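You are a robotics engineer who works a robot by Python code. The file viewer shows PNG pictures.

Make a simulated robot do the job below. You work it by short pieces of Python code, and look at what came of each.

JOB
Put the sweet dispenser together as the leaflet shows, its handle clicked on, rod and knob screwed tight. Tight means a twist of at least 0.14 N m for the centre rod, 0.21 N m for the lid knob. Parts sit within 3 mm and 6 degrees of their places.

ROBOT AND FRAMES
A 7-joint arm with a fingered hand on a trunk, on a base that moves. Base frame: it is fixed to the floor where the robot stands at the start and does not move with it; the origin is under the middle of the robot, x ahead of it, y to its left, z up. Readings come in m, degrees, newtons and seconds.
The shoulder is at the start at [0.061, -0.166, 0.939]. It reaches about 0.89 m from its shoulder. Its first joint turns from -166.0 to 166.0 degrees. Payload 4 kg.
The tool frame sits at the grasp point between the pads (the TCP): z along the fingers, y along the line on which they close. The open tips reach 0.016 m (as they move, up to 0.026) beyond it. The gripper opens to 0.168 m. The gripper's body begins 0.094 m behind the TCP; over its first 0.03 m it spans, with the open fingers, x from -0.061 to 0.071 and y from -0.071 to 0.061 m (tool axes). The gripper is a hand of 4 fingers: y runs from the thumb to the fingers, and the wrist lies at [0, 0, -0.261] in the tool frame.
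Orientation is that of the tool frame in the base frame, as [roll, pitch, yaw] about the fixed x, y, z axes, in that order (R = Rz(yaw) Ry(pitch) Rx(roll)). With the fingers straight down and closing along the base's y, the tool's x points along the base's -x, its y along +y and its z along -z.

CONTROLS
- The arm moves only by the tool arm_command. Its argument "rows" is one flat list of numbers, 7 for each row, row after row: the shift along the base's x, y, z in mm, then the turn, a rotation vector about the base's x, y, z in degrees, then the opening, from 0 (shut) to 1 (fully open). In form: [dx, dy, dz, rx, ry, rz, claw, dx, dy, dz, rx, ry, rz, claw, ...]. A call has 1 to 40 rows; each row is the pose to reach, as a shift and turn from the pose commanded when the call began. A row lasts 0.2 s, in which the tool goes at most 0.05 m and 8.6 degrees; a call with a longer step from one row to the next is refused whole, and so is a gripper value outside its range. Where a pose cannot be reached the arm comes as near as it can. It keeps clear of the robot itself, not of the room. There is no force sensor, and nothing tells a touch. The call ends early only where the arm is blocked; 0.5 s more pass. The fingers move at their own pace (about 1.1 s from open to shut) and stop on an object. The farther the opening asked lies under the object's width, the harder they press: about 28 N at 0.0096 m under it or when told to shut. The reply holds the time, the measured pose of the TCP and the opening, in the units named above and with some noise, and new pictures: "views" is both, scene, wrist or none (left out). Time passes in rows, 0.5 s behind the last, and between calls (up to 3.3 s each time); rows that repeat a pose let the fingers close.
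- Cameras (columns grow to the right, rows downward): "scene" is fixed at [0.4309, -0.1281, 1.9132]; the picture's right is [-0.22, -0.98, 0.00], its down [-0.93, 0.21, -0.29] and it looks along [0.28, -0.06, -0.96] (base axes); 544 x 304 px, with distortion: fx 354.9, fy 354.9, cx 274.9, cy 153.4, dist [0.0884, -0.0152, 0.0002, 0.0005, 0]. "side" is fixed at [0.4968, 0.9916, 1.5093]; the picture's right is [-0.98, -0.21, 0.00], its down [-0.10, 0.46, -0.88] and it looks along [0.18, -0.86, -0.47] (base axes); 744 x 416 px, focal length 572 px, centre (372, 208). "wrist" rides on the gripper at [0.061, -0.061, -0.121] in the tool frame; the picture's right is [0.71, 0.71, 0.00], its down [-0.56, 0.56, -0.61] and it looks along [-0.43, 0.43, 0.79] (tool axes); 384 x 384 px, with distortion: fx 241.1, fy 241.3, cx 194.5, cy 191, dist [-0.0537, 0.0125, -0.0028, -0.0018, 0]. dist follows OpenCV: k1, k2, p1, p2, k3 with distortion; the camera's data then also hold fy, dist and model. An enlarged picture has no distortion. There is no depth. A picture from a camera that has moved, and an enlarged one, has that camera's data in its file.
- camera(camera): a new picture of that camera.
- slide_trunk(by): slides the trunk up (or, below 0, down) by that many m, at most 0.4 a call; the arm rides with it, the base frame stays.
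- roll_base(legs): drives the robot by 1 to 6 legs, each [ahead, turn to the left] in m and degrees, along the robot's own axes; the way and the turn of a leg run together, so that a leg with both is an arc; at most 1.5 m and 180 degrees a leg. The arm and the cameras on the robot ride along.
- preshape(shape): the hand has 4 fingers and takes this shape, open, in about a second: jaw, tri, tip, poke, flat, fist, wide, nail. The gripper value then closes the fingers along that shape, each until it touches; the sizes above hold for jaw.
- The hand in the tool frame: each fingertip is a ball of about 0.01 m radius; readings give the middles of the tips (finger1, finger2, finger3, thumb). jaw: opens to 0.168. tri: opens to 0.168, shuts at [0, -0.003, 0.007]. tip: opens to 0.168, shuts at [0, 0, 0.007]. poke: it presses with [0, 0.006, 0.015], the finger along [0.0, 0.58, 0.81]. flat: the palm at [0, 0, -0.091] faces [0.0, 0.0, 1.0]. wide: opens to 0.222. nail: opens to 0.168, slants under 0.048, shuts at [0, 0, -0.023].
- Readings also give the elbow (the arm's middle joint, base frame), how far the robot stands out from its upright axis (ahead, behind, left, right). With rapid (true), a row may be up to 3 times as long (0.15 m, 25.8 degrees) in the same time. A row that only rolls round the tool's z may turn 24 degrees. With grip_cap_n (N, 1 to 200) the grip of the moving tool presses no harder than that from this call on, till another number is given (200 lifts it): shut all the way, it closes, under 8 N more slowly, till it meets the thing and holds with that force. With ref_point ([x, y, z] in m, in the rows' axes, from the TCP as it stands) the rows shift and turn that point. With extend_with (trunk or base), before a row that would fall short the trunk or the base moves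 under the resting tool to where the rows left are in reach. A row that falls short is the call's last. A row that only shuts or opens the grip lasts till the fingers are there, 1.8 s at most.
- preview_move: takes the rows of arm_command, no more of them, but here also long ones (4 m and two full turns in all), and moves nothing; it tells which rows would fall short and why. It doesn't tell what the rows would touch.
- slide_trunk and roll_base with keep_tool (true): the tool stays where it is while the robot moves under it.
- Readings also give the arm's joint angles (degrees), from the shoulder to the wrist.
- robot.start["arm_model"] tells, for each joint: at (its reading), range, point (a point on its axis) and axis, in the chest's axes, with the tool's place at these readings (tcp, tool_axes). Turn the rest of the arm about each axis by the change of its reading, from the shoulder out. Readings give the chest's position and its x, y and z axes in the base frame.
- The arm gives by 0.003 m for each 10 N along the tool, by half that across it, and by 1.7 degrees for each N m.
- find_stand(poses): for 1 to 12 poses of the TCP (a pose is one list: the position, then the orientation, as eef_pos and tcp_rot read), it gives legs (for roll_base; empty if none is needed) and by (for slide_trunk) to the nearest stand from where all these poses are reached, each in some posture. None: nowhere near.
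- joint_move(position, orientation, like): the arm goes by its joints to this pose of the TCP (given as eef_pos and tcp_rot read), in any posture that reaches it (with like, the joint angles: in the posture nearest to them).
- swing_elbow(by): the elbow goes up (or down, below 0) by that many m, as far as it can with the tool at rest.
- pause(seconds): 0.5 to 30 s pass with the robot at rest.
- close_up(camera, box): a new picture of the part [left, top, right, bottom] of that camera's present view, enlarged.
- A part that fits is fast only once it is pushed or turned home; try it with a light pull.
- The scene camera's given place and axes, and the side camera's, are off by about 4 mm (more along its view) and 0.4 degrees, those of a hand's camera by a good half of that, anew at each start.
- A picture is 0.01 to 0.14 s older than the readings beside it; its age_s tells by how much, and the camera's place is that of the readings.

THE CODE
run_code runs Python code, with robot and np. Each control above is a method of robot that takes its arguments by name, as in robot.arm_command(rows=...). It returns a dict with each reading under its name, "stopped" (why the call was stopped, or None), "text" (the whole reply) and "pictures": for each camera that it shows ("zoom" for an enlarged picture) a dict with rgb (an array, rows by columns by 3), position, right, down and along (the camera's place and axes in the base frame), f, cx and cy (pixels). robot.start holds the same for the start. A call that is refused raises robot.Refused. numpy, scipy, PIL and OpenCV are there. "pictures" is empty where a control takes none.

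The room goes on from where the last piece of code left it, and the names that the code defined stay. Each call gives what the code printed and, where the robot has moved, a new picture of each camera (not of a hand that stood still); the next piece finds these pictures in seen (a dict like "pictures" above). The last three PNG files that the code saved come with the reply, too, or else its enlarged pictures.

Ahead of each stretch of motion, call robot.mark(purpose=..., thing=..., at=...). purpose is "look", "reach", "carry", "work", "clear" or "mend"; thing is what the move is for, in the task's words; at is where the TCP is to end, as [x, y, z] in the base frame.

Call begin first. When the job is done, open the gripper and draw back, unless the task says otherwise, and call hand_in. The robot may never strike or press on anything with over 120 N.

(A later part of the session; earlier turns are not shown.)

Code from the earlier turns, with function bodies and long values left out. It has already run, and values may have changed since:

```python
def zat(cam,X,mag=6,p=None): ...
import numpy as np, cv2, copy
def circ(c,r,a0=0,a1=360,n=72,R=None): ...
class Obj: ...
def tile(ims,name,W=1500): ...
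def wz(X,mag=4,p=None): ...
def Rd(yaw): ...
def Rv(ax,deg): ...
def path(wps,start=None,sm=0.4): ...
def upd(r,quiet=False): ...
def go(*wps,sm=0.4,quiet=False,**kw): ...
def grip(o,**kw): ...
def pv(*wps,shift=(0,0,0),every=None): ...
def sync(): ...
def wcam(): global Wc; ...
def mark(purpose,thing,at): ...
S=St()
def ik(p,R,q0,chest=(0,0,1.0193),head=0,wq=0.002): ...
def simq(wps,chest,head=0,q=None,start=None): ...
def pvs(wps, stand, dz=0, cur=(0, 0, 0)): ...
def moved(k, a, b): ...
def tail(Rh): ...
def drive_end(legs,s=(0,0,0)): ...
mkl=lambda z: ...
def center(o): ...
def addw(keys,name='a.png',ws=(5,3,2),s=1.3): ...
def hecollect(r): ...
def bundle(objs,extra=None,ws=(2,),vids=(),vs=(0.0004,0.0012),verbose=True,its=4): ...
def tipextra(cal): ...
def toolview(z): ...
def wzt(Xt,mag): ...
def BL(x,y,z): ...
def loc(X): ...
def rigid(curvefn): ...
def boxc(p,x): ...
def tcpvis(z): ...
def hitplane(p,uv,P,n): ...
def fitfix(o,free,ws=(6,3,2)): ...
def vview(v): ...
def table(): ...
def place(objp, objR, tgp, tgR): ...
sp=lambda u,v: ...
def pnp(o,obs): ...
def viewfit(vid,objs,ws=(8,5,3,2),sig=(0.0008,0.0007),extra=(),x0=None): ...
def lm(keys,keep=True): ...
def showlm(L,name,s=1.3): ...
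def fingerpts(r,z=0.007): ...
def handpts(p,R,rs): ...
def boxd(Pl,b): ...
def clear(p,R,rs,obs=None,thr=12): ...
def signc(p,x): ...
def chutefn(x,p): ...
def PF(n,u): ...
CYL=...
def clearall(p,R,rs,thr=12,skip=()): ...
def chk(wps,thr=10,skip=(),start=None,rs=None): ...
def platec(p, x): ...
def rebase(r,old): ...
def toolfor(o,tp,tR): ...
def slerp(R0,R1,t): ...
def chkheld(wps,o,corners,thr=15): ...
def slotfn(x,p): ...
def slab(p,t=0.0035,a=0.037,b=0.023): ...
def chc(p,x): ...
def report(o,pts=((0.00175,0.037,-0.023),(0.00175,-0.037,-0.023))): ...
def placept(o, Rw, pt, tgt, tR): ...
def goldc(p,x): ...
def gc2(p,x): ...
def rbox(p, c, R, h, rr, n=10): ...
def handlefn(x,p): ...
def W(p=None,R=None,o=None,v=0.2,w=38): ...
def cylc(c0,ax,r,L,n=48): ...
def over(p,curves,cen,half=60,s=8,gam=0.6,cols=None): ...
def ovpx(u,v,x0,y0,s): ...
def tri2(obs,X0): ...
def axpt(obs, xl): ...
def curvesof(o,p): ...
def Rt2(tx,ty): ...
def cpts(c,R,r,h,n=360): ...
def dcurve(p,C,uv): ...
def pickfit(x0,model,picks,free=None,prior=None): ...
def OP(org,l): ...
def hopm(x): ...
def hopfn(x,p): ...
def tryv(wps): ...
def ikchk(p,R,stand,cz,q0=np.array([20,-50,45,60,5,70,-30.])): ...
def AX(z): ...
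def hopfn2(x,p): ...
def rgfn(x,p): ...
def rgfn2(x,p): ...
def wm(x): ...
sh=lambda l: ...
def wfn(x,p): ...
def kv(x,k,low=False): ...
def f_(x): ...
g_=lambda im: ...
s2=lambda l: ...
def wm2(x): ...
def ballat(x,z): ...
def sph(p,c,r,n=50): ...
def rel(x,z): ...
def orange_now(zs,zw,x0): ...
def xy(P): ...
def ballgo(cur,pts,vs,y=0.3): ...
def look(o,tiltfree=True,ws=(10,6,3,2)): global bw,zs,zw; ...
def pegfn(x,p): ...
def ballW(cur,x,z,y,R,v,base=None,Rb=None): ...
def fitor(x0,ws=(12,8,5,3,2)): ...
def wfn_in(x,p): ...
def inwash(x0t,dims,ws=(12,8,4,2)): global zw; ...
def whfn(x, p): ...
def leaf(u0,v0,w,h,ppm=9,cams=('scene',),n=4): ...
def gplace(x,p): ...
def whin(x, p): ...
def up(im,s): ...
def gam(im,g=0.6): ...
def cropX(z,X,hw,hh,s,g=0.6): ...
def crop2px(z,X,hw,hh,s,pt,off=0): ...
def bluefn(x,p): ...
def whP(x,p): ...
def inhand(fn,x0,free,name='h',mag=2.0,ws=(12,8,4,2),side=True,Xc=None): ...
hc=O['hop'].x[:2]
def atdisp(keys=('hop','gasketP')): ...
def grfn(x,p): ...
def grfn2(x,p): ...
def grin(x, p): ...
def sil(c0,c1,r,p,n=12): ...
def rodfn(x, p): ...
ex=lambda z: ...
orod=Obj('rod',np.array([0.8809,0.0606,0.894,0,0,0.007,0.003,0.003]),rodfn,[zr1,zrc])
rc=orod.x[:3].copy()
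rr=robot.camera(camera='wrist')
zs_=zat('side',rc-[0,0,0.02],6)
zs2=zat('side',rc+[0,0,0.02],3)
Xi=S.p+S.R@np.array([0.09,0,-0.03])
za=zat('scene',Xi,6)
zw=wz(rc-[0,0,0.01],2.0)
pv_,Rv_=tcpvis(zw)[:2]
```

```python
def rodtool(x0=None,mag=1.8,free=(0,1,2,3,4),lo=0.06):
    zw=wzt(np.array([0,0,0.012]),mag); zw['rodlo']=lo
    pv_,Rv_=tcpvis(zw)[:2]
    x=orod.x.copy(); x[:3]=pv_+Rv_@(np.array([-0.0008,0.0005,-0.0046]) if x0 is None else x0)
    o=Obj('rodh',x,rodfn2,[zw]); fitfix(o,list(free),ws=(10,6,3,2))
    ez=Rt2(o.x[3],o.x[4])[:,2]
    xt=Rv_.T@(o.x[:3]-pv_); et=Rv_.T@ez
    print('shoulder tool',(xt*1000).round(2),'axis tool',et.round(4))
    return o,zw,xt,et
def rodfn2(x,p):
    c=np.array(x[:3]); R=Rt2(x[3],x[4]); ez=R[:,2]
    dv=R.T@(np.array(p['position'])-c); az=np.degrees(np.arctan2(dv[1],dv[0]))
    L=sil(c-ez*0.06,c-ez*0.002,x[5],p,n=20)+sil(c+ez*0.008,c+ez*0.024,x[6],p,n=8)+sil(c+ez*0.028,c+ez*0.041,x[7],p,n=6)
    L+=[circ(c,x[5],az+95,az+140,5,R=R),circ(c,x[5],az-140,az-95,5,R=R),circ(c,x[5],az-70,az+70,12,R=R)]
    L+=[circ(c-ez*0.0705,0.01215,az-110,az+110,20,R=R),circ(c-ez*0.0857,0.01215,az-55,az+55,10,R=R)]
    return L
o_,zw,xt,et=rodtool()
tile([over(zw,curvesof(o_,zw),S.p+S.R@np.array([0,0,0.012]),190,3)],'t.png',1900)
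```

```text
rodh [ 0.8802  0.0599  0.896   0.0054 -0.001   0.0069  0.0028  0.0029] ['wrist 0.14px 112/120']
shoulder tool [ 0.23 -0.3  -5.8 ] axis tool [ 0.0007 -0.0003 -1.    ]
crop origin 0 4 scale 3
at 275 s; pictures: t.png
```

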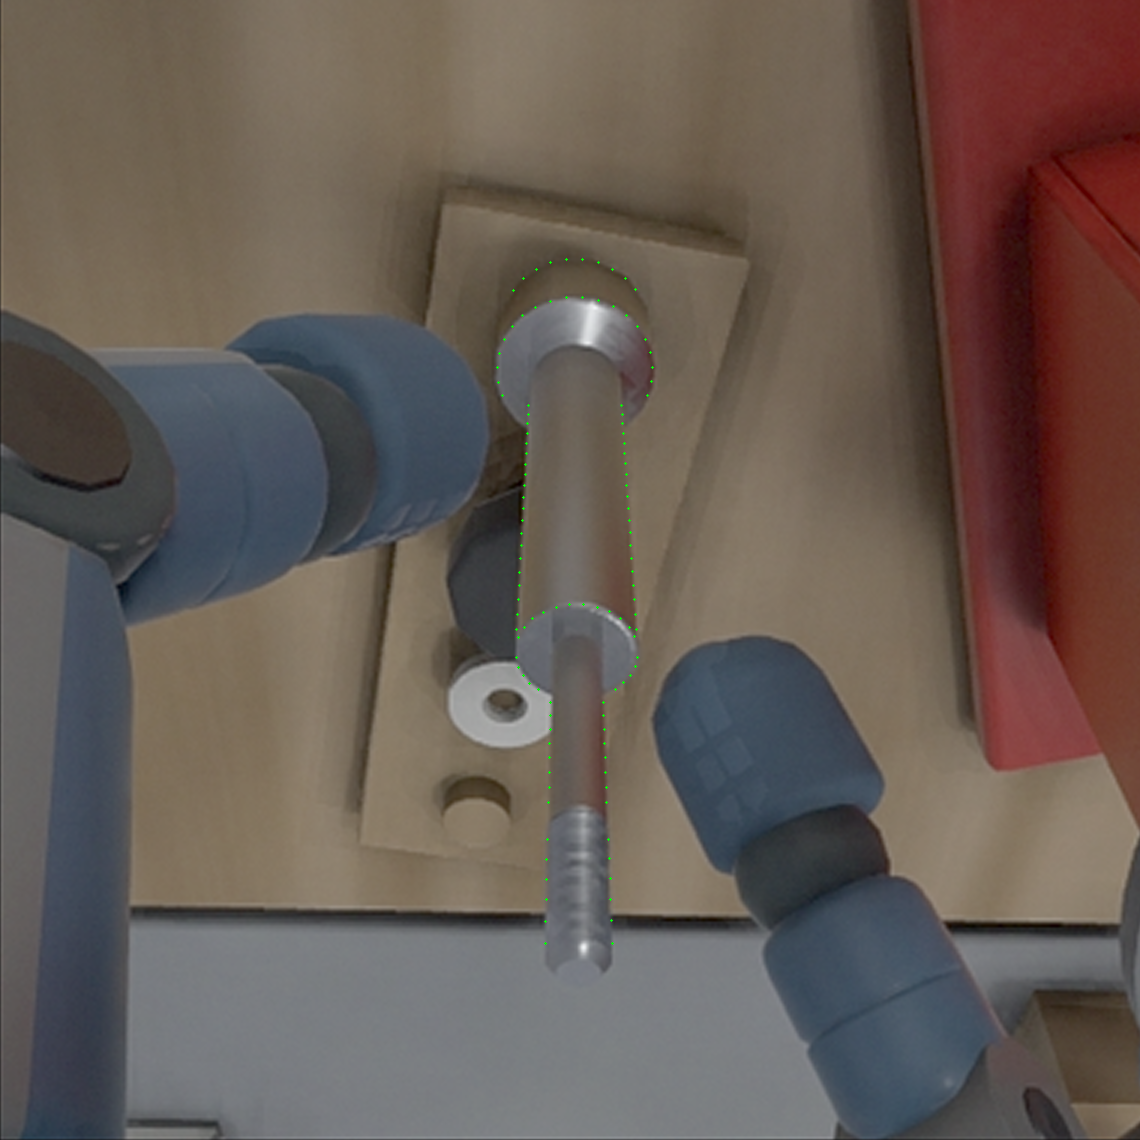

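```python
mark('reach','centre rod',list(S.p))
r=grip(0.0,grip_cap_n=200); hecollect(r)
o_,zw,xt,et=rodtool(xt)
tile([over(zw,curvesof(o_,zw),S.p+S.R@np.array([0,0,0.012]),190,3)],'t.png',1900)
```

```text
t 277.3 stop None tcp [0.8775 0.0626 0.8909] err mm [-3.7  1.4  0.4] deg [ 0.34 -0.13 -0.2 ] open 0.0104
  q [57.0, -82.5, 42.1, 80.2, -0.6, 57.5, -112.2] chest [0.3107, 0.132, 1.1027] tips [[113.0, -0.2, -3.7], [-0.5, 14.0, 6.3], [-112.4, -0.5, -3.0], [0.1, -11.6, 5.8]]
rodh [ 0.8791  0.0606  0.8962 -0.0131 -0.0086  0.0069  0.0028  0.0029] ['wrist 0.21px 95/120']
shoulder tool [ 0.15  0.92 -6.82] axis tool [-0.0033  0.0198 -0.9998]
crop origin -1 7 scale 3
at 277 s; pictures: scene, wrist, side, t.png
```

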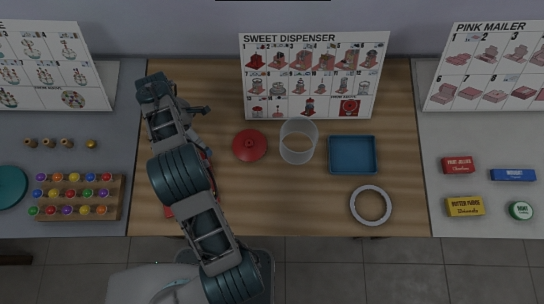

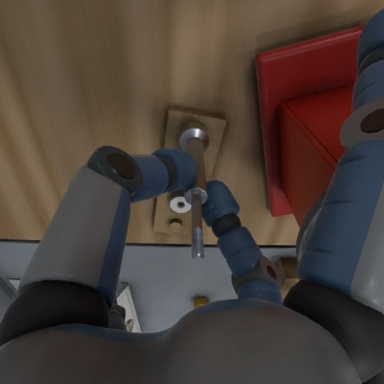

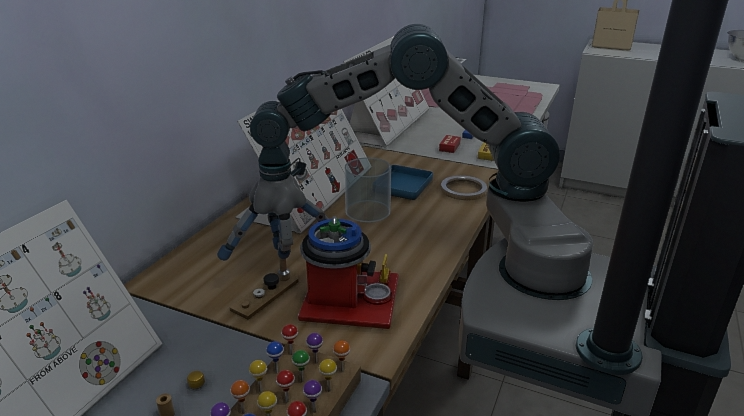

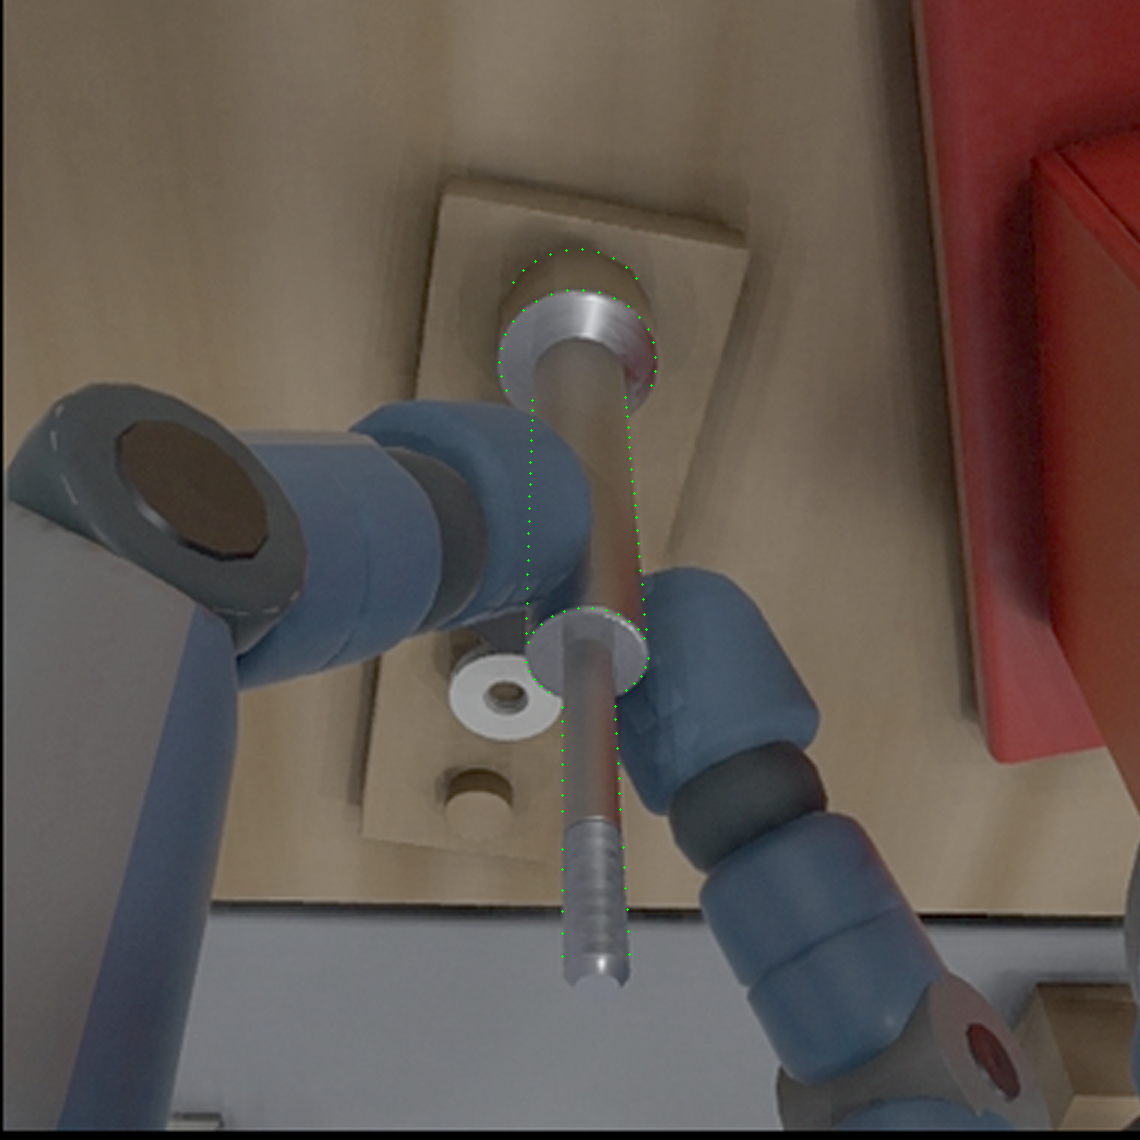

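```python
mark('carry','centre rod',[0.7584,0.0891,1.06])
r=go(W(S.p+[0,0,0.012],v=0.03),W(S.p+[0,0,0.04],v=0.06)); hecollect(r)
o_,zw,xt,et=rodtool(xt)
zs_=zat('side',[0.885,0.075,0.85],6)
tile([over(zw,curvesof(o_,zw),S.p+S.R@np.array([0,0,0.012]),190,2),over(zs_,curvesof(o_,zs_),[0.885,0.075,0.85],200,2)],'t.png',1900)
```

```text
t 279.0 stop None tcp [0.8788 0.0618 0.9306] err mm [-2.4  0.6  0.1] deg [ 0.34 -0.13 -0.2 ] open 0.0104
  q [55.8, -81.2, 37.6, 79.4, -0.7, 62.8, -112.2] chest [0.3107, 0.132, 1.1027] tips [[96.4, 0.1, 4.7], [-0.5, 14.0, 6.3], [-108.4, -0.4, 0.1], [0.1, -11.6, 5.8]]
rodh [ 0.8784  0.0606  0.9363 -0.0167 -0.0137  0.0069  0.0028  0.0029] ['wrist 0.19px 98/120']
shoulder tool [ 0.01  1.1  -6.56] axis tool [-0.0028  0.0245 -0.9997]
crop origin -3 7 scale 2
crop origin 170 0 scale 2
at 279 s; pictures: scene, wrist, side, t.png
```

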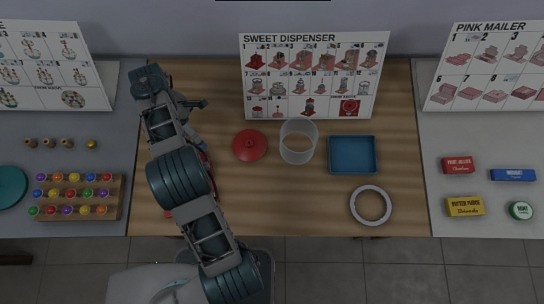

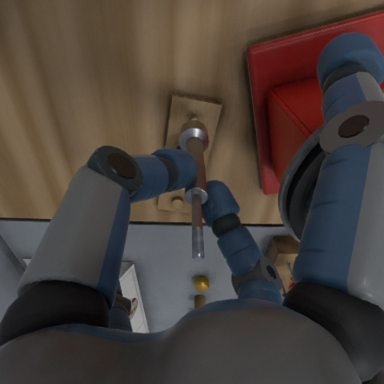

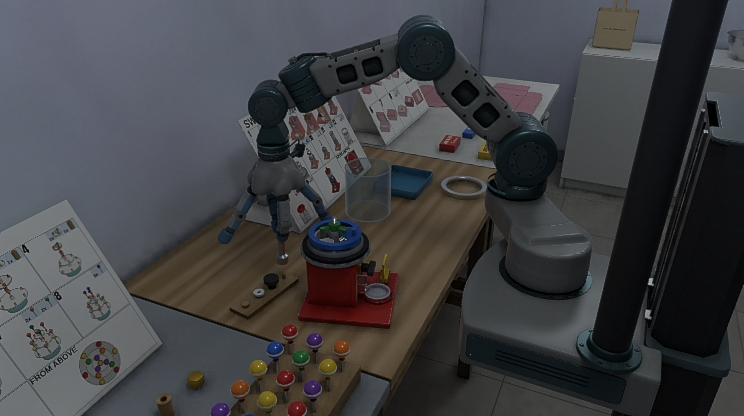

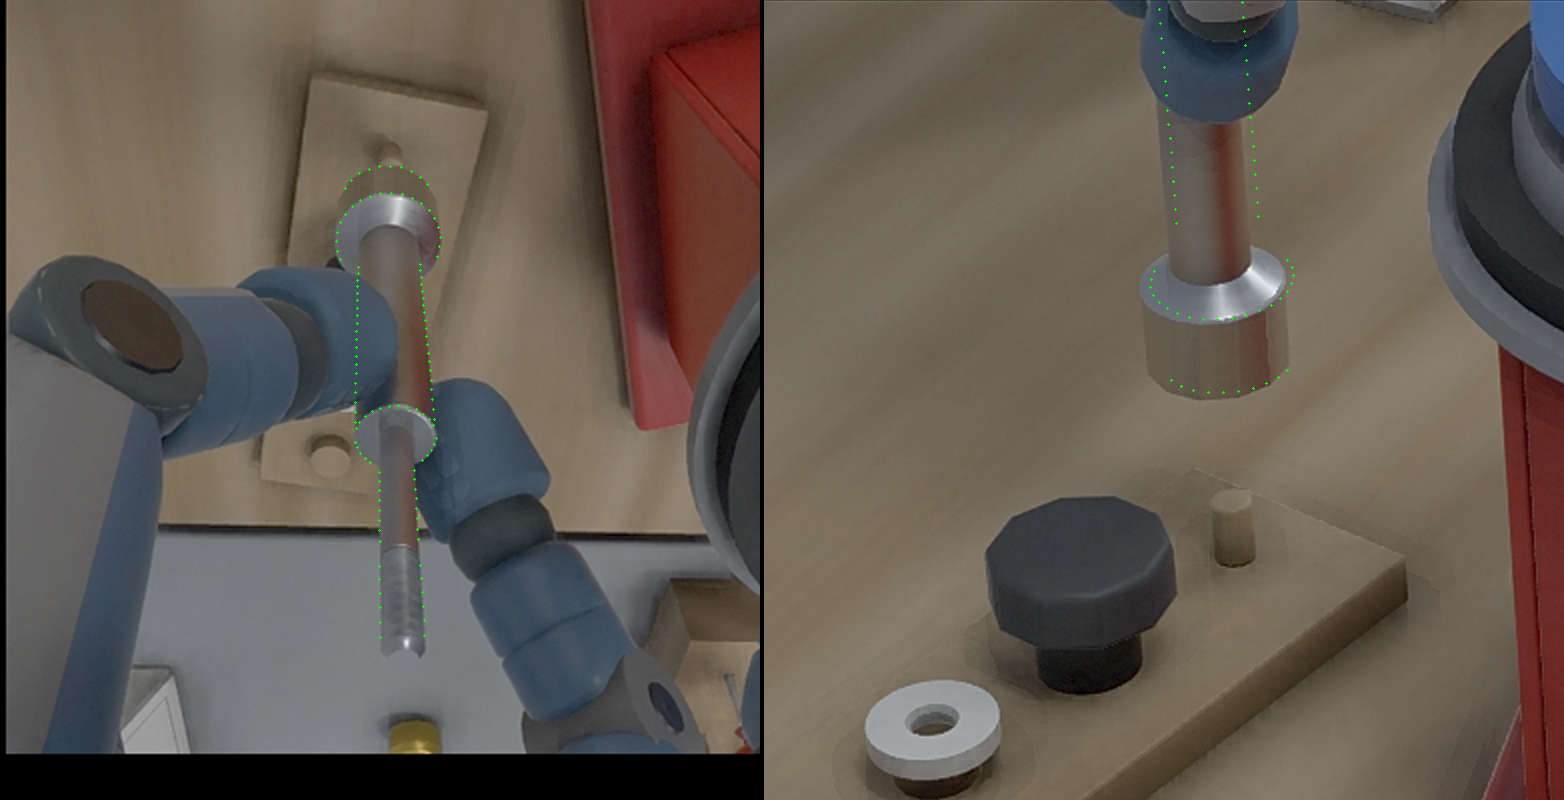

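```python
def alignR(Rn,et):
    # tilt Rn so that tool vector et points straight up
    v=Rn@et; ax=np.cross(v,[0,0,1.]); s=np.linalg.norm(ax)
    return Rn if s<1e-9 else Rv(ax/s,np.degrees(np.arcsin(s)))@Rn
xtr,etr=xt.copy(),et.copy()
xft=xtr-0.0857*etr
Rr=alignR(Rd(90),etr)
ptop=np.array([*AX(0.9857)[:2],0.9857])
ph_=ptop+[0,0,0.005]-Rr@xft+np.array([0.0007,0,0.0005])
print(ph_)
wps=[W([0.879,0.062,1.03],Rd(42),v=0.16),W([0.84,0.071,1.098],Rd(62),v=0.15),W([ph_[0],ph_[1],1.098],Rr,v=0.12),W(ph_,v=0.06)]
print(pv(*wps))
CYL.pop('crod',None); CYL.pop('crodfoot',None)
ps=path(*wps) if False else None
chk(wps,thr=15,rs=[0.096,0.013,0.096,0.013])
```

```text
[0.76   0.0891 1.0703]
every row is in reach
clearance {} rows 14
at 279 s; pictures: scene, wrist, side
```

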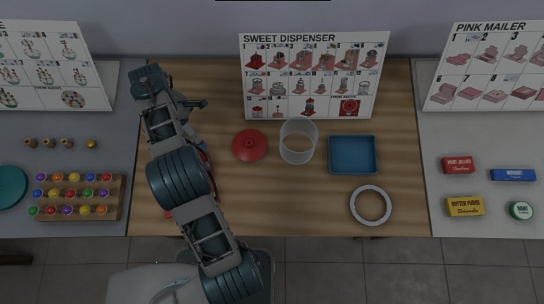

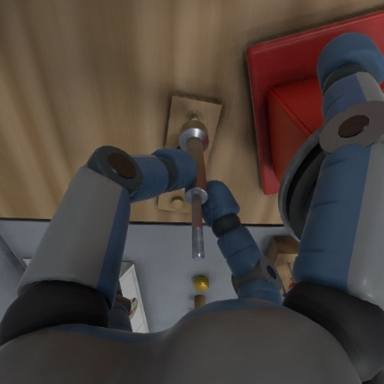

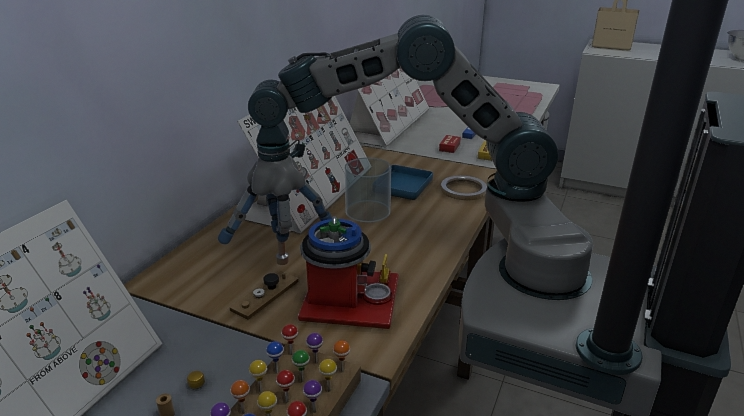

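```python
r=go(*wps); hecollect(r)
L=atdisp(('blueP','gasketP'))
o_,zw,xt,et=rodtool(xtr)
zs_=zat('side',[0.7584,0.0891,1.015],6)
def rodside(x,p):
    if p['cam']=='wrist': return rodfn2(x,p)
    c=np.array(x[:3]); R=Rt2(x[3],x[4]); ez=R[:,2]
    dv=R.T@(np.array(p['position'])-c); az=np.degrees(np.arctan2(dv[1],dv[0]))
    return sil(c-ez*0.062,c-ez*0.03,x[5],p,n=20)+[circ(c-ez*0.0705,0.01215,az-110,az+110,20,R=R),circ(c-ez*0.0857,0.01215,az-70,az+70,14,R=R)]
o2=Obj('rod2',o_.x.copy(),rodside,[zw,zs_]); fitfix(o2,[0,1,2,3,4],ws=(8,5,3,2))
ez=Rt2(o2.x[3],o2.x[4])[:,2]; fb=o2.x[:3]-0.0857*ez
print('foot-post mm',(fb-ptop)*1000,'tilt',np.degrees(o2.x[3:5]))
tile([over(zw,curvesof(o2,zw),S.p+S.R@np.array([0,0,0.012]),190,2),over(zs_,curvesof(o2,zs_),[0.7584,0.0891,1.005],130,4)],'t.png',1900)
```

```text
t 282.2 stop None tcp [0.7565 0.0901 1.0697] err mm [-3.5  1.  -0.6] deg [ 0.04 -0.   -0.3 ] open 0.0102
  q [67.3, -100.0, 15.3, 85.4, -4.1, 80.5, -156.5] chest [0.3112, 0.1321, 1.105] tips [[96.4, 0.1, 4.7], [-0.5, 14.0, 6.3], [-108.4, -0.4, 0.1], [0.1, -11.6, 5.8]]
view 134 [-0.68  0.14  0.69] [-0.003 -0.007 -0.003] inl 168 / 236 vis-cmd [ 0.13  0.01 -0.57] [ 0.    0.1  -0.17]
rodh [ 0.7585  0.0897  1.0752 -0.0041 -0.0046  0.0069  0.0028  0.0029] ['wrist 0.21px 79/120']
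shoulder tool [-0.62  1.72 -5.43] axis tool [-0.007   0.0309 -0.9995]
rod2 [ 0.7583  0.0899  1.0756 -0.0104 -0.0049  0.0069  0.0028  0.0029] ['wrist 0.44px 74/120', 'side 0.28px 54/74']
foot-post mm [ 0.3696 -0.0653  4.2364] tilt [-0.5945 -0.2831]
crop origin 1 3 scale 2
crop origin 242 100 scale 4
at 282 s; pictures: scene, wrist, side, t.png
```

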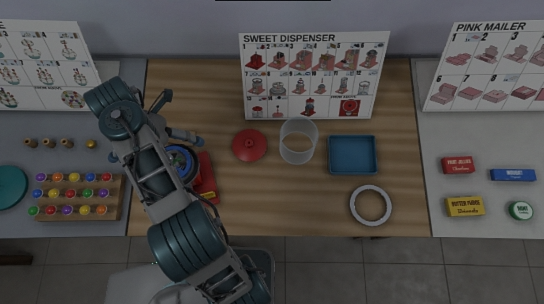

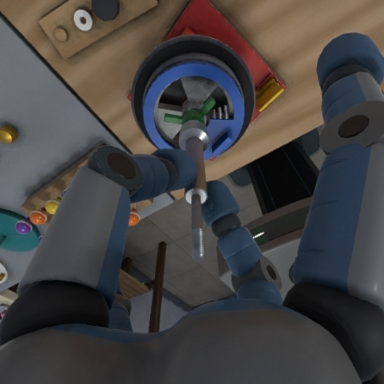

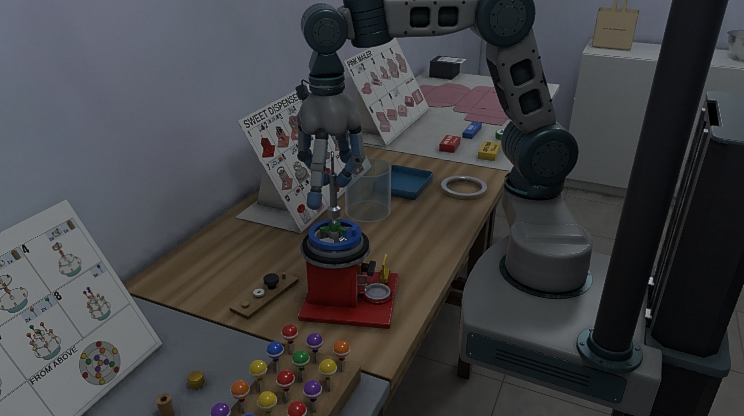

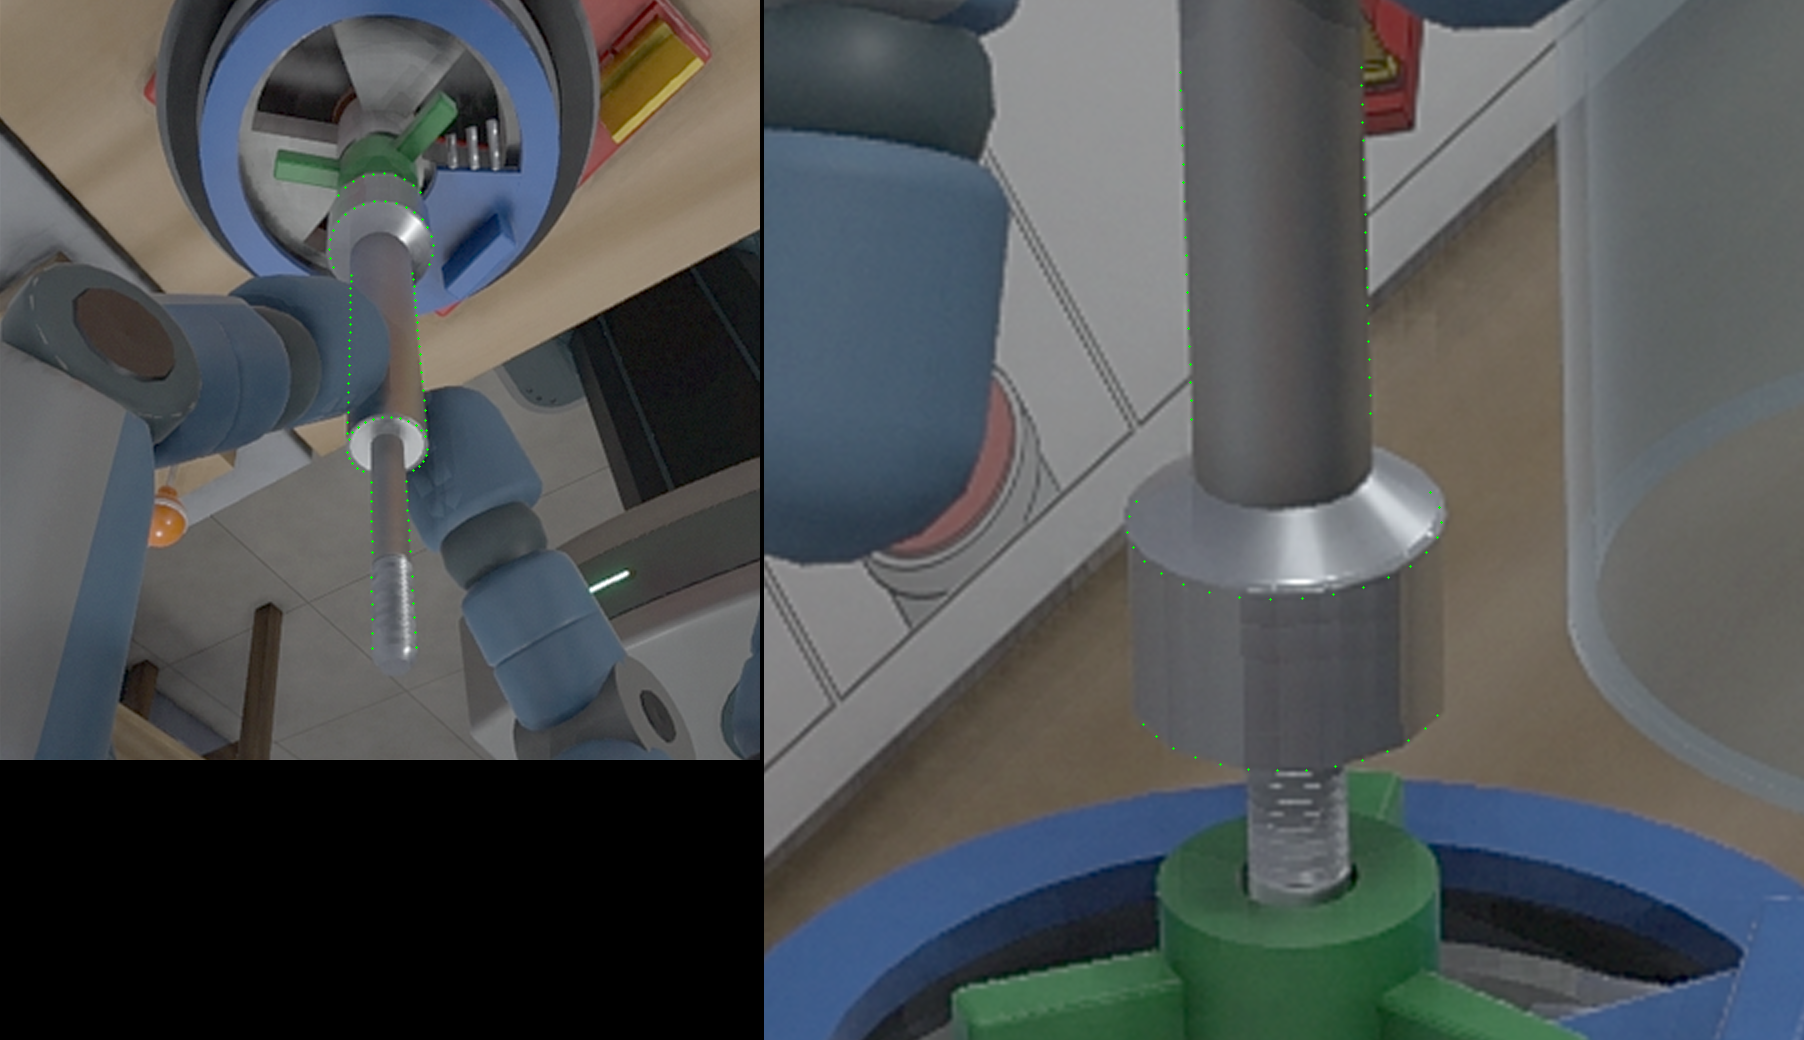

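```python
p0=S.p.copy()
Rr2=Rv([1,0,0],0.3)@Rv([0,1,0],0.2)@S.R
# keep the foot where it is while the tilt is trimmed
pa=p0+S.R@xft-Rr2@xft+np.array([-0.0003,0.0,-0.002])
pb=pa+np.array([0,0,-0.008])
r=go(W(pa,Rr2,v=0.012),W(pb,v=0.012)); hecollect(r)
def rodmeas(show=True,cen=0.995):
    L=atdisp(('blueP','gasketP'))
    zw=wzt(np.array([0,0,0.012]),1.8); zs_=zat('side',[0.7584,0.0891,1.015],6)
    pv_,Rv_=tcpvis(zw)[:2]
    x=orod.x.copy(); x[:3]=pv_+Rv_@xtr; e=Rv_@etr; x[3]=-e[1]; x[4]=e[0]
    o2=Obj('rod2',x,rodside2,[zw,zs_]); fitfix(o2,[0,1,2,3,4],ws=(10,6,3,2))
    ez=Rt2(o2.x[3],o2.x[4])[:,2]; fb=o2.x[:3]-0.0857*ez
    print('foot-post mm',((fb-ptop)*1000).round(2),'tilt',np.degrees(o2.x[3:5]).round(2),'tool',(Rv_.T@(o2.x[:3]-pv_)*1000).round(2),(Rv_.T@ez).round(4))
    if show: tile([over(zw,curvesof(o2,zw),S.p+S.R@np.array([0,0,0.012]),190,2),over(zs_,curvesof(o2,zs_),[0.7584,0.0891,cen],130,4)],'t.png',1900)
    return o2,zw,zs_
def rodside2(x,p):
    c=np.array(x[:3]); R=Rt2(x[3],x[4]); ez=R[:,2]
    dv=R.T@(np.array(p['position'])-c); az=np.degrees(np.arctan2(dv[1],dv[0]))
    if p['cam']=='wrist':
        L=sil(c-ez*0.06,c-ez*0.002,x[5],p,n=20)+sil(c+ez*0.008,c+ez*0.024,x[6],p,n=8)+sil(c+ez*0.028,c+ez*0.041,x[7],p,n=6)
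        L+=[circ(c,x[5],az+95,az+140,5,R=R),circ(c,x[5],az-140,az-95,5,R=R),circ(c,x[5],az-70,az+70,12,R=R)]
        return L+[circ(c-ez*0.0698,0.01215,az-110,az+110,20,R=R),circ(c-ez*0.0857,0.01215,az-55,az+55,10,R=R)]
    return sil(c-ez*0.062,c-ez*0.03,x[5],p,n=20)+[circ(c-ez*0.0698,0.01215,az-110,az+110,20,R=R),circ(c-ez*0.0857,0.01215,az-70,az+70,14,R=R)]
o2,zw,zs_=rodmeas()
```

```text
t 283.7 stop None tcp [0.7583 0.09   1.059 ] err mm [-1.7  1.3 -1.3] deg [0.04 0.1  0.  ] open 0.0103
  q [67.9, -99.8, 16.0, 86.4, -5.7, 78.9, -155.8] chest [0.3107, 0.1322, 1.105] tips [[96.4, 0.1, 4.7], [-0.5, 14.0, 6.3], [-108.4, -0.4, 0.1], [0.1, -11.6, 5.8]]
view 135 [-0.85 -0.05  0.03] [ 0.001 -0.008 -0.003] inl 166 / 236 vis-cmd [-0.15 -0.28 -0.59] [ 0.15  0.17 -0.11]
rod2 [0.7585 0.0888 1.0655 0.0019 0.0005 0.0069 0.0028 0.0029] ['wrist 0.23px 83/120', 'side 0.19px 66/74']
foot-post mm [ 0.08 -0.06 -5.94] tilt [0.11 0.03] tool [-0.5   1.52 -5.7 ] [-0.0088  0.0304 -0.9995]
crop origin 0 3 scale 2
crop origin 243 128 scale 4
at 284 s; pictures: scene, wrist, side, t.png
```

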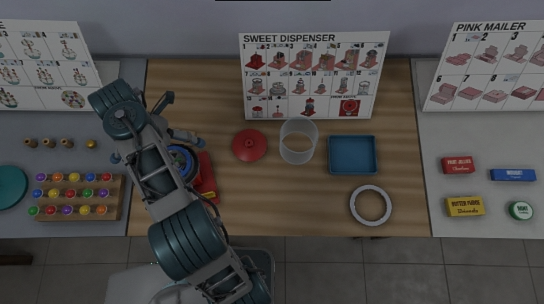

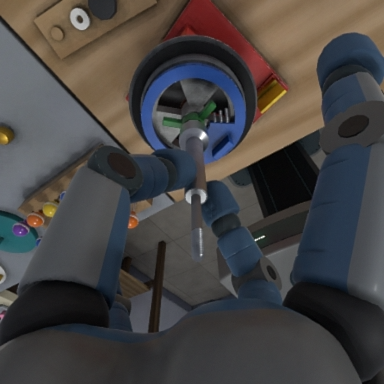

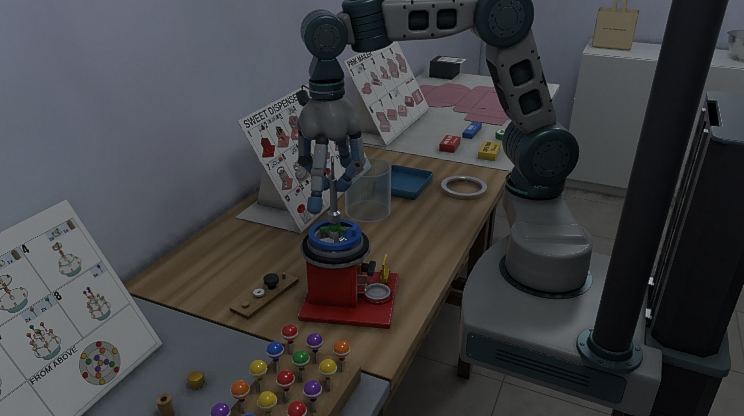

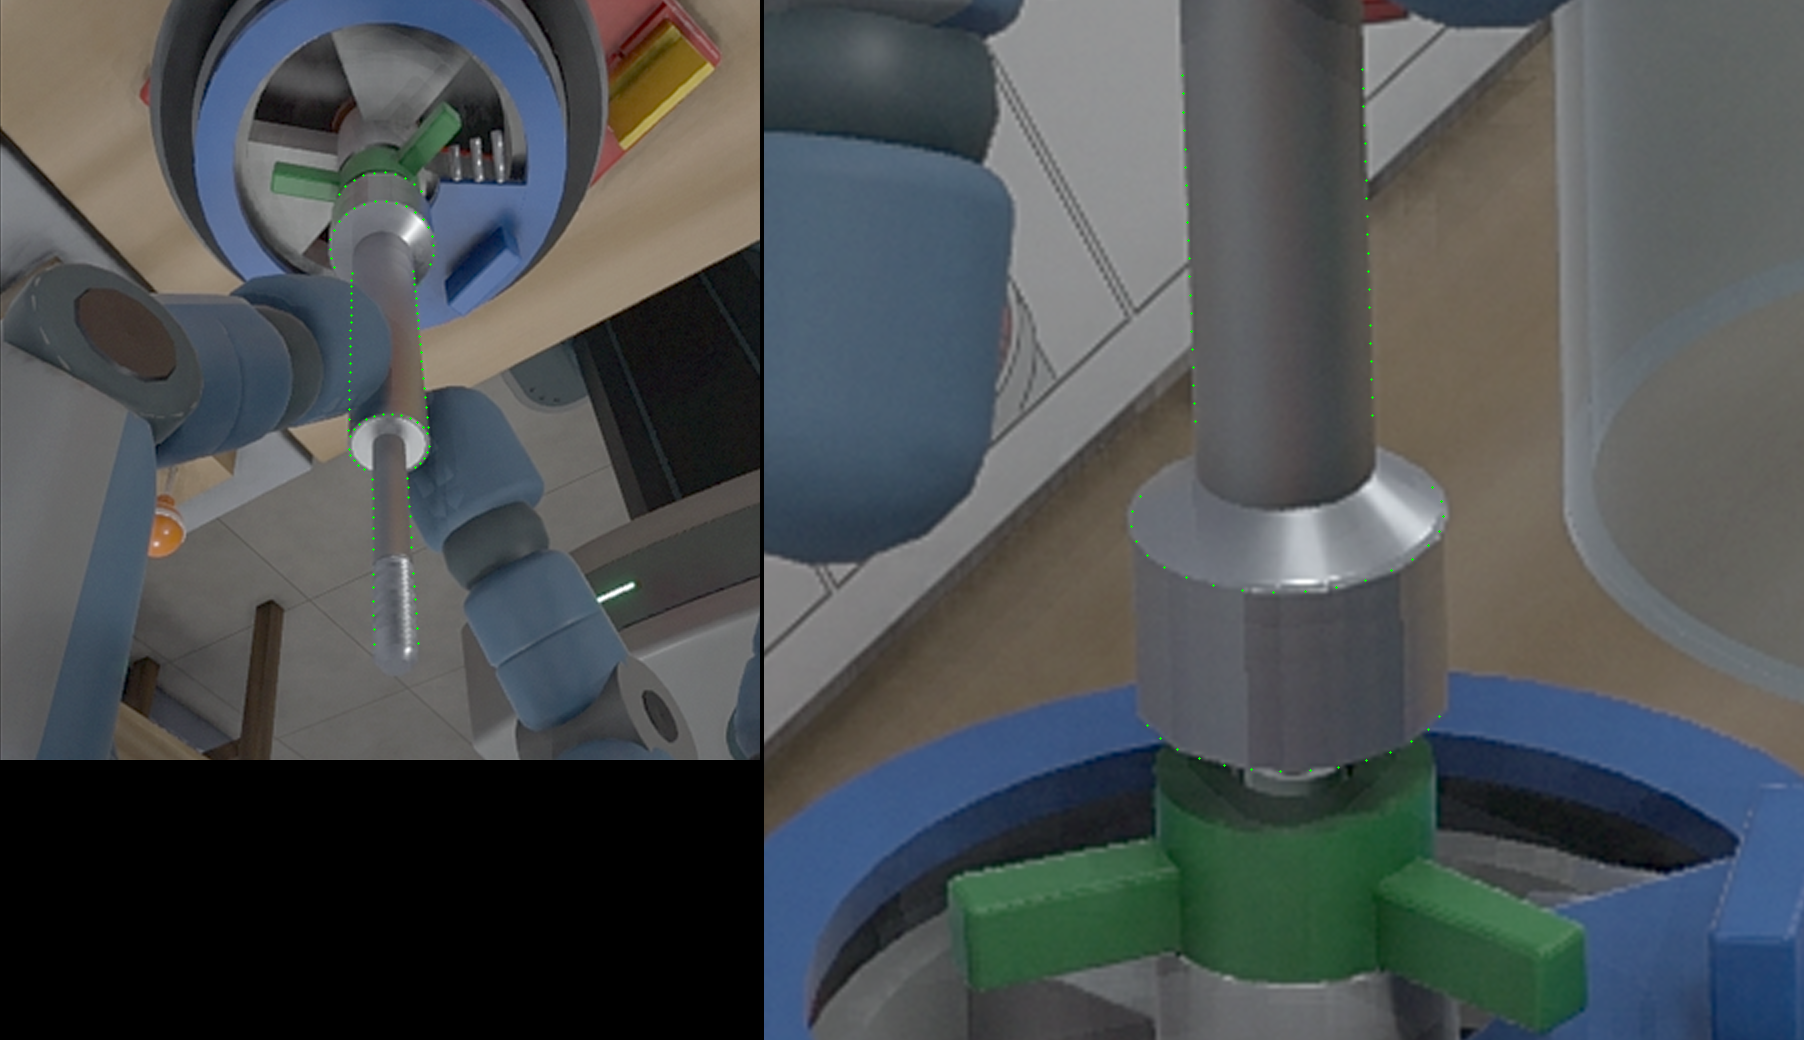

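```python
r=go(W(S.p+[0,0,-0.0045],v=0.01)); hecollect(r)
o2,zw,zs_=rodmeas()
```

```text
t 284.8 stop None tcp [0.7582 0.09   1.0585] err mm [-1.8  1.3  2.7] deg [ 0.14 -0.2  -0.2 ] open 0.0108
  q [68.0, -99.9, 16.0, 86.6, -5.4, 78.6, -155.9] chest [0.3097, 0.1321, 1.1048] tips [[96.4, 0.1, 4.7], [-0.5, 14.0, 6.3], [-108.4, -0.4, 0.1], [0.1, -11.6, 5.8]]
view 136 [-0.54  0.17 -0.26] [-0.    -0.005 -0.002] inl 166 / 236 vis-cmd [-0.47 -0.26  3.13] [ 0.21 -0.11 -0.12]
rod2 [ 0.7584  0.0887  1.0654  0.0036 -0.0003  0.0069  0.0028  0.0029] ['wrist 0.26px 86/120', 'side 0.22px 65/74']
foot-post mm [ 0.11 -0.04 -6.  ] tilt [ 0.21 -0.02] tool [-0.37  1.23 -6.42] [-0.0082  0.0263 -0.9996]
crop origin 0 -3 scale 2
crop origin 243 128 scale 4
at 285 s; pictures: scene, wrist, side, t.png
```

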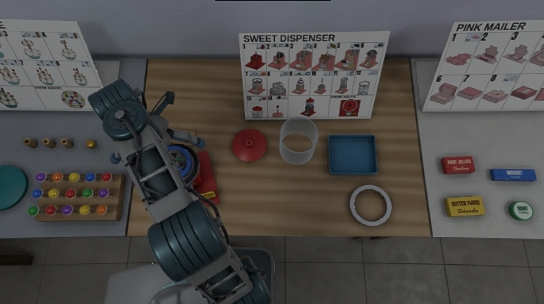

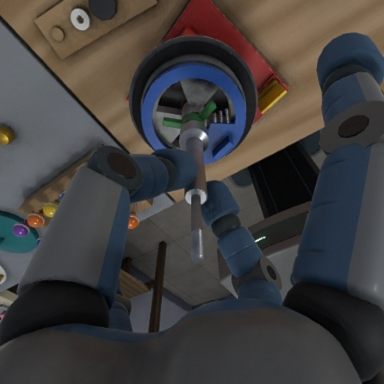

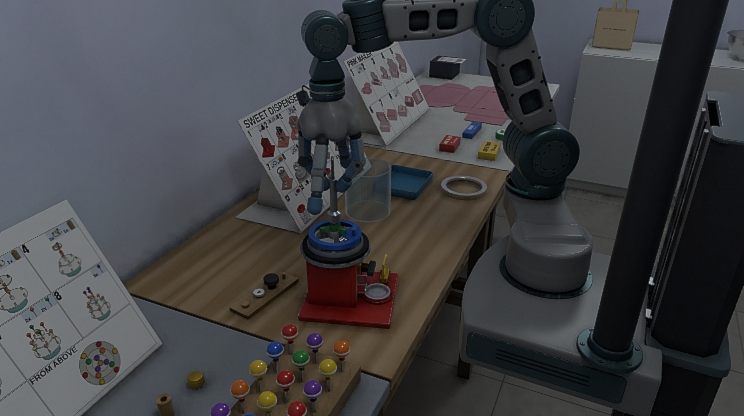

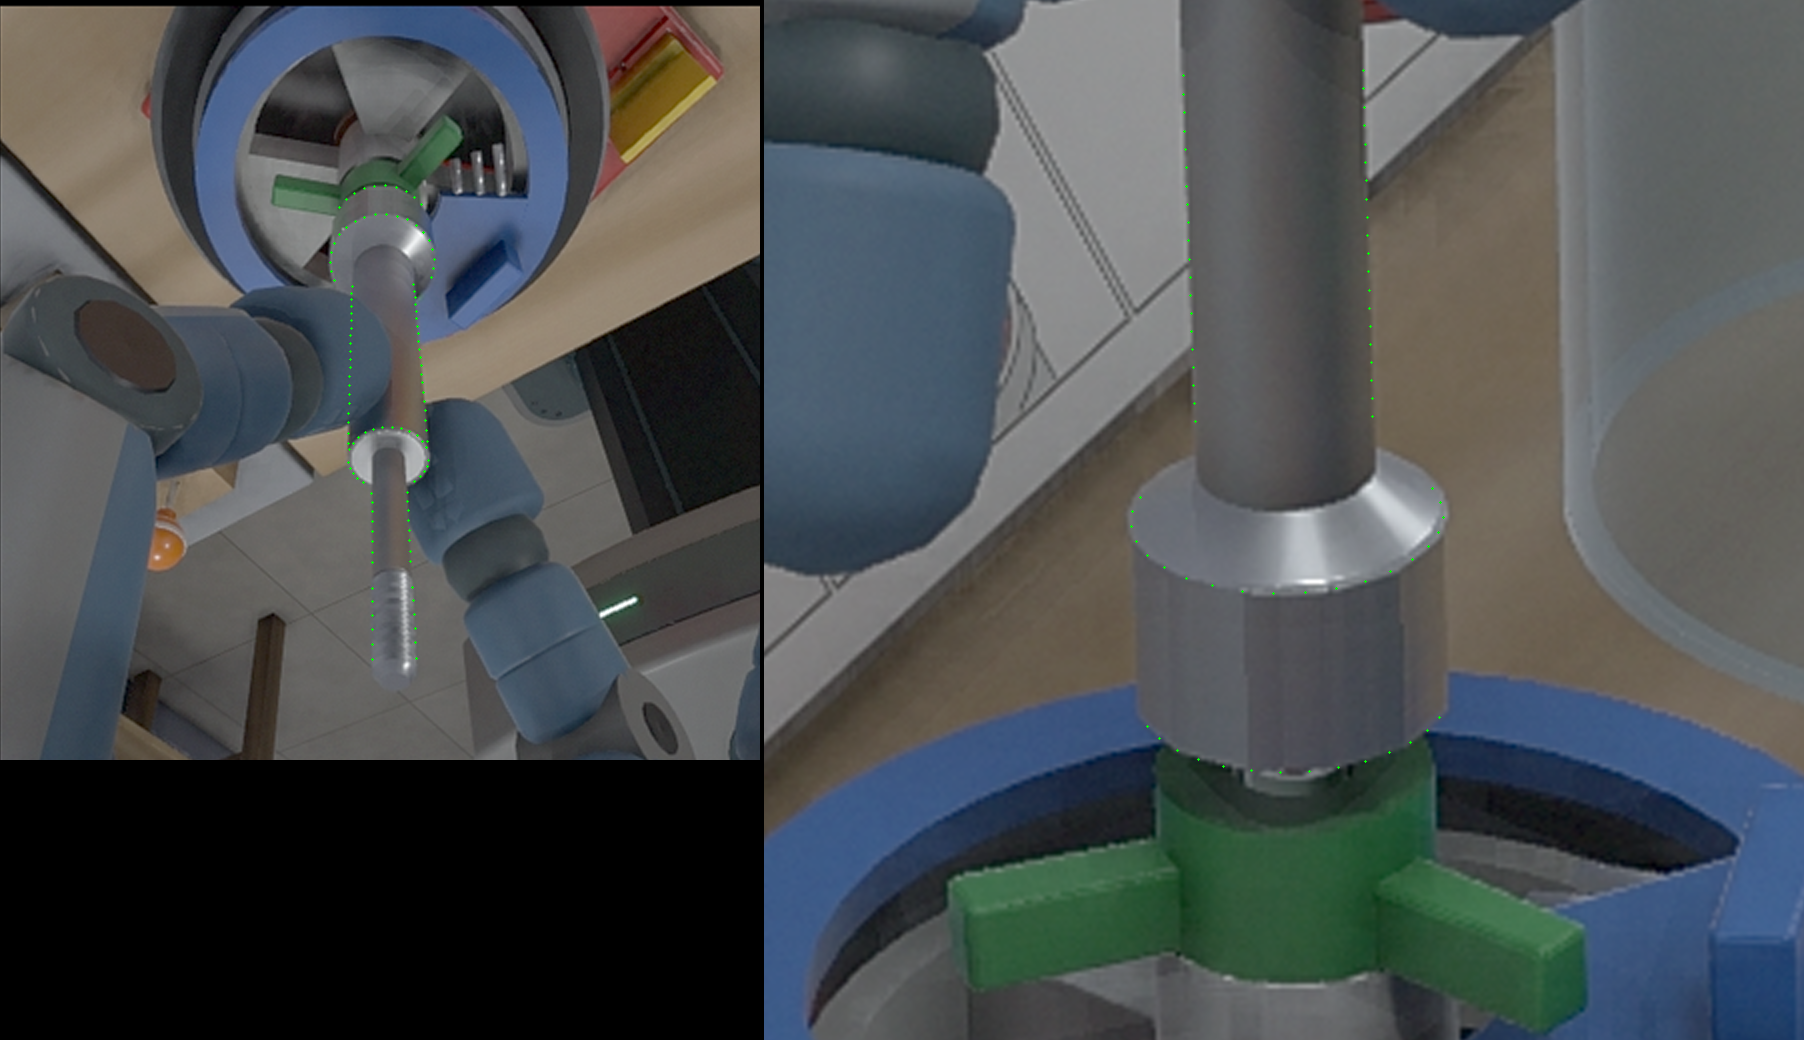

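```python
from scipy.spatial.transform import Rotation as Rot
def screwrows(ang,dz,axp,step=14,ramp=True):
    # clockwise by ang degrees about the vertical through axp (commanded frame), sinking dz
    n=int(np.ceil(abs(ang)/step))+(1 if ramp else 0)
    w=np.ones(n)
    if ramp and n>2: w[0]=w[-1]=0.5
    s=np.cumsum(w)/w.sum()
    rows=[];last=None
    for f in s:
        Q=Rv([0,0,1],-ang*f)
        p=np.r_[axp[:2],S.p[2]]+Q@(S.p-np.r_[axp[:2],S.p[2]])+[0,0,-dz*f]
        rv=Rot.from_matrix(Q).as_rotvec(degrees=True)
        rows+=list((p-S.p)*1000)+list(rv)+[S.o/0.168]; last=(p,Q@S.R)
    return [float(v) for v in rows],last
def screw(ang,dz,axp,step=14,**kw):
    rows,last=screwrows(ang,dz,axp,step)
    try: r=robot.arm_command(rows=rows,**kw)
    except robot.Refused as e:
        print('refused',e); r=robot.arm_command(rows=rows,rapid=True,**kw)
    S.p,S.R=last; upd(r); return r
xpin=np.array([-0.00045,0.0014,-0.006])+0.012*np.array([0.0085,-0.028,1.0])
axp=S.p+S.R@xpin
print(axp, S.p)
mark('work','centre rod',list(S.p))
r=screw(90,-0.001,axp); hecollect(r)
o2,zw,zs_=rodmeas()
```

```text
[0.7587 0.0891 1.0498] [0.76   0.0887 1.0558]
t 286.8 stop None tcp [0.7561 0.0888 1.0595] err mm [-2.2  1.   2.7] deg [-0.   -0.14 -0.1 ] open 0.0103
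  q [65.4, -97.3, 11.6, 92.4, -5.3, 74.8, -66.1] chest [0.3098, 0.1321, 1.1047] tips [[96.4, 0.1, 4.7], [-0.5, 14.0, 6.3], [-108.4, -0.4, 0.1], [0.1, -11.6, 5.8]]
view 137 [0.81 0.41 0.2 ] [-0.005  0.009  0.002] inl 180 / 236 vis-cmd [-0.63  0.02  2.3 ] [ 0.13 -0.2  -0.17]
rod2 [ 0.7583  0.089   1.0652  0.0016 -0.0016  0.0069  0.0028  0.0029] ['wrist 0.20px 86/120', 'side 0.24px 60/74']
foot-post mm [ 0.04  0.13 -6.21] tilt [ 0.09 -0.09] tool [-0.61  1.39 -6.03] [-0.0099  0.0286 -0.9995]
crop origin 0 0 scale 2
crop origin 243 128 scale 4
at 287 s; pictures: scene, wrist, side, t.png
```

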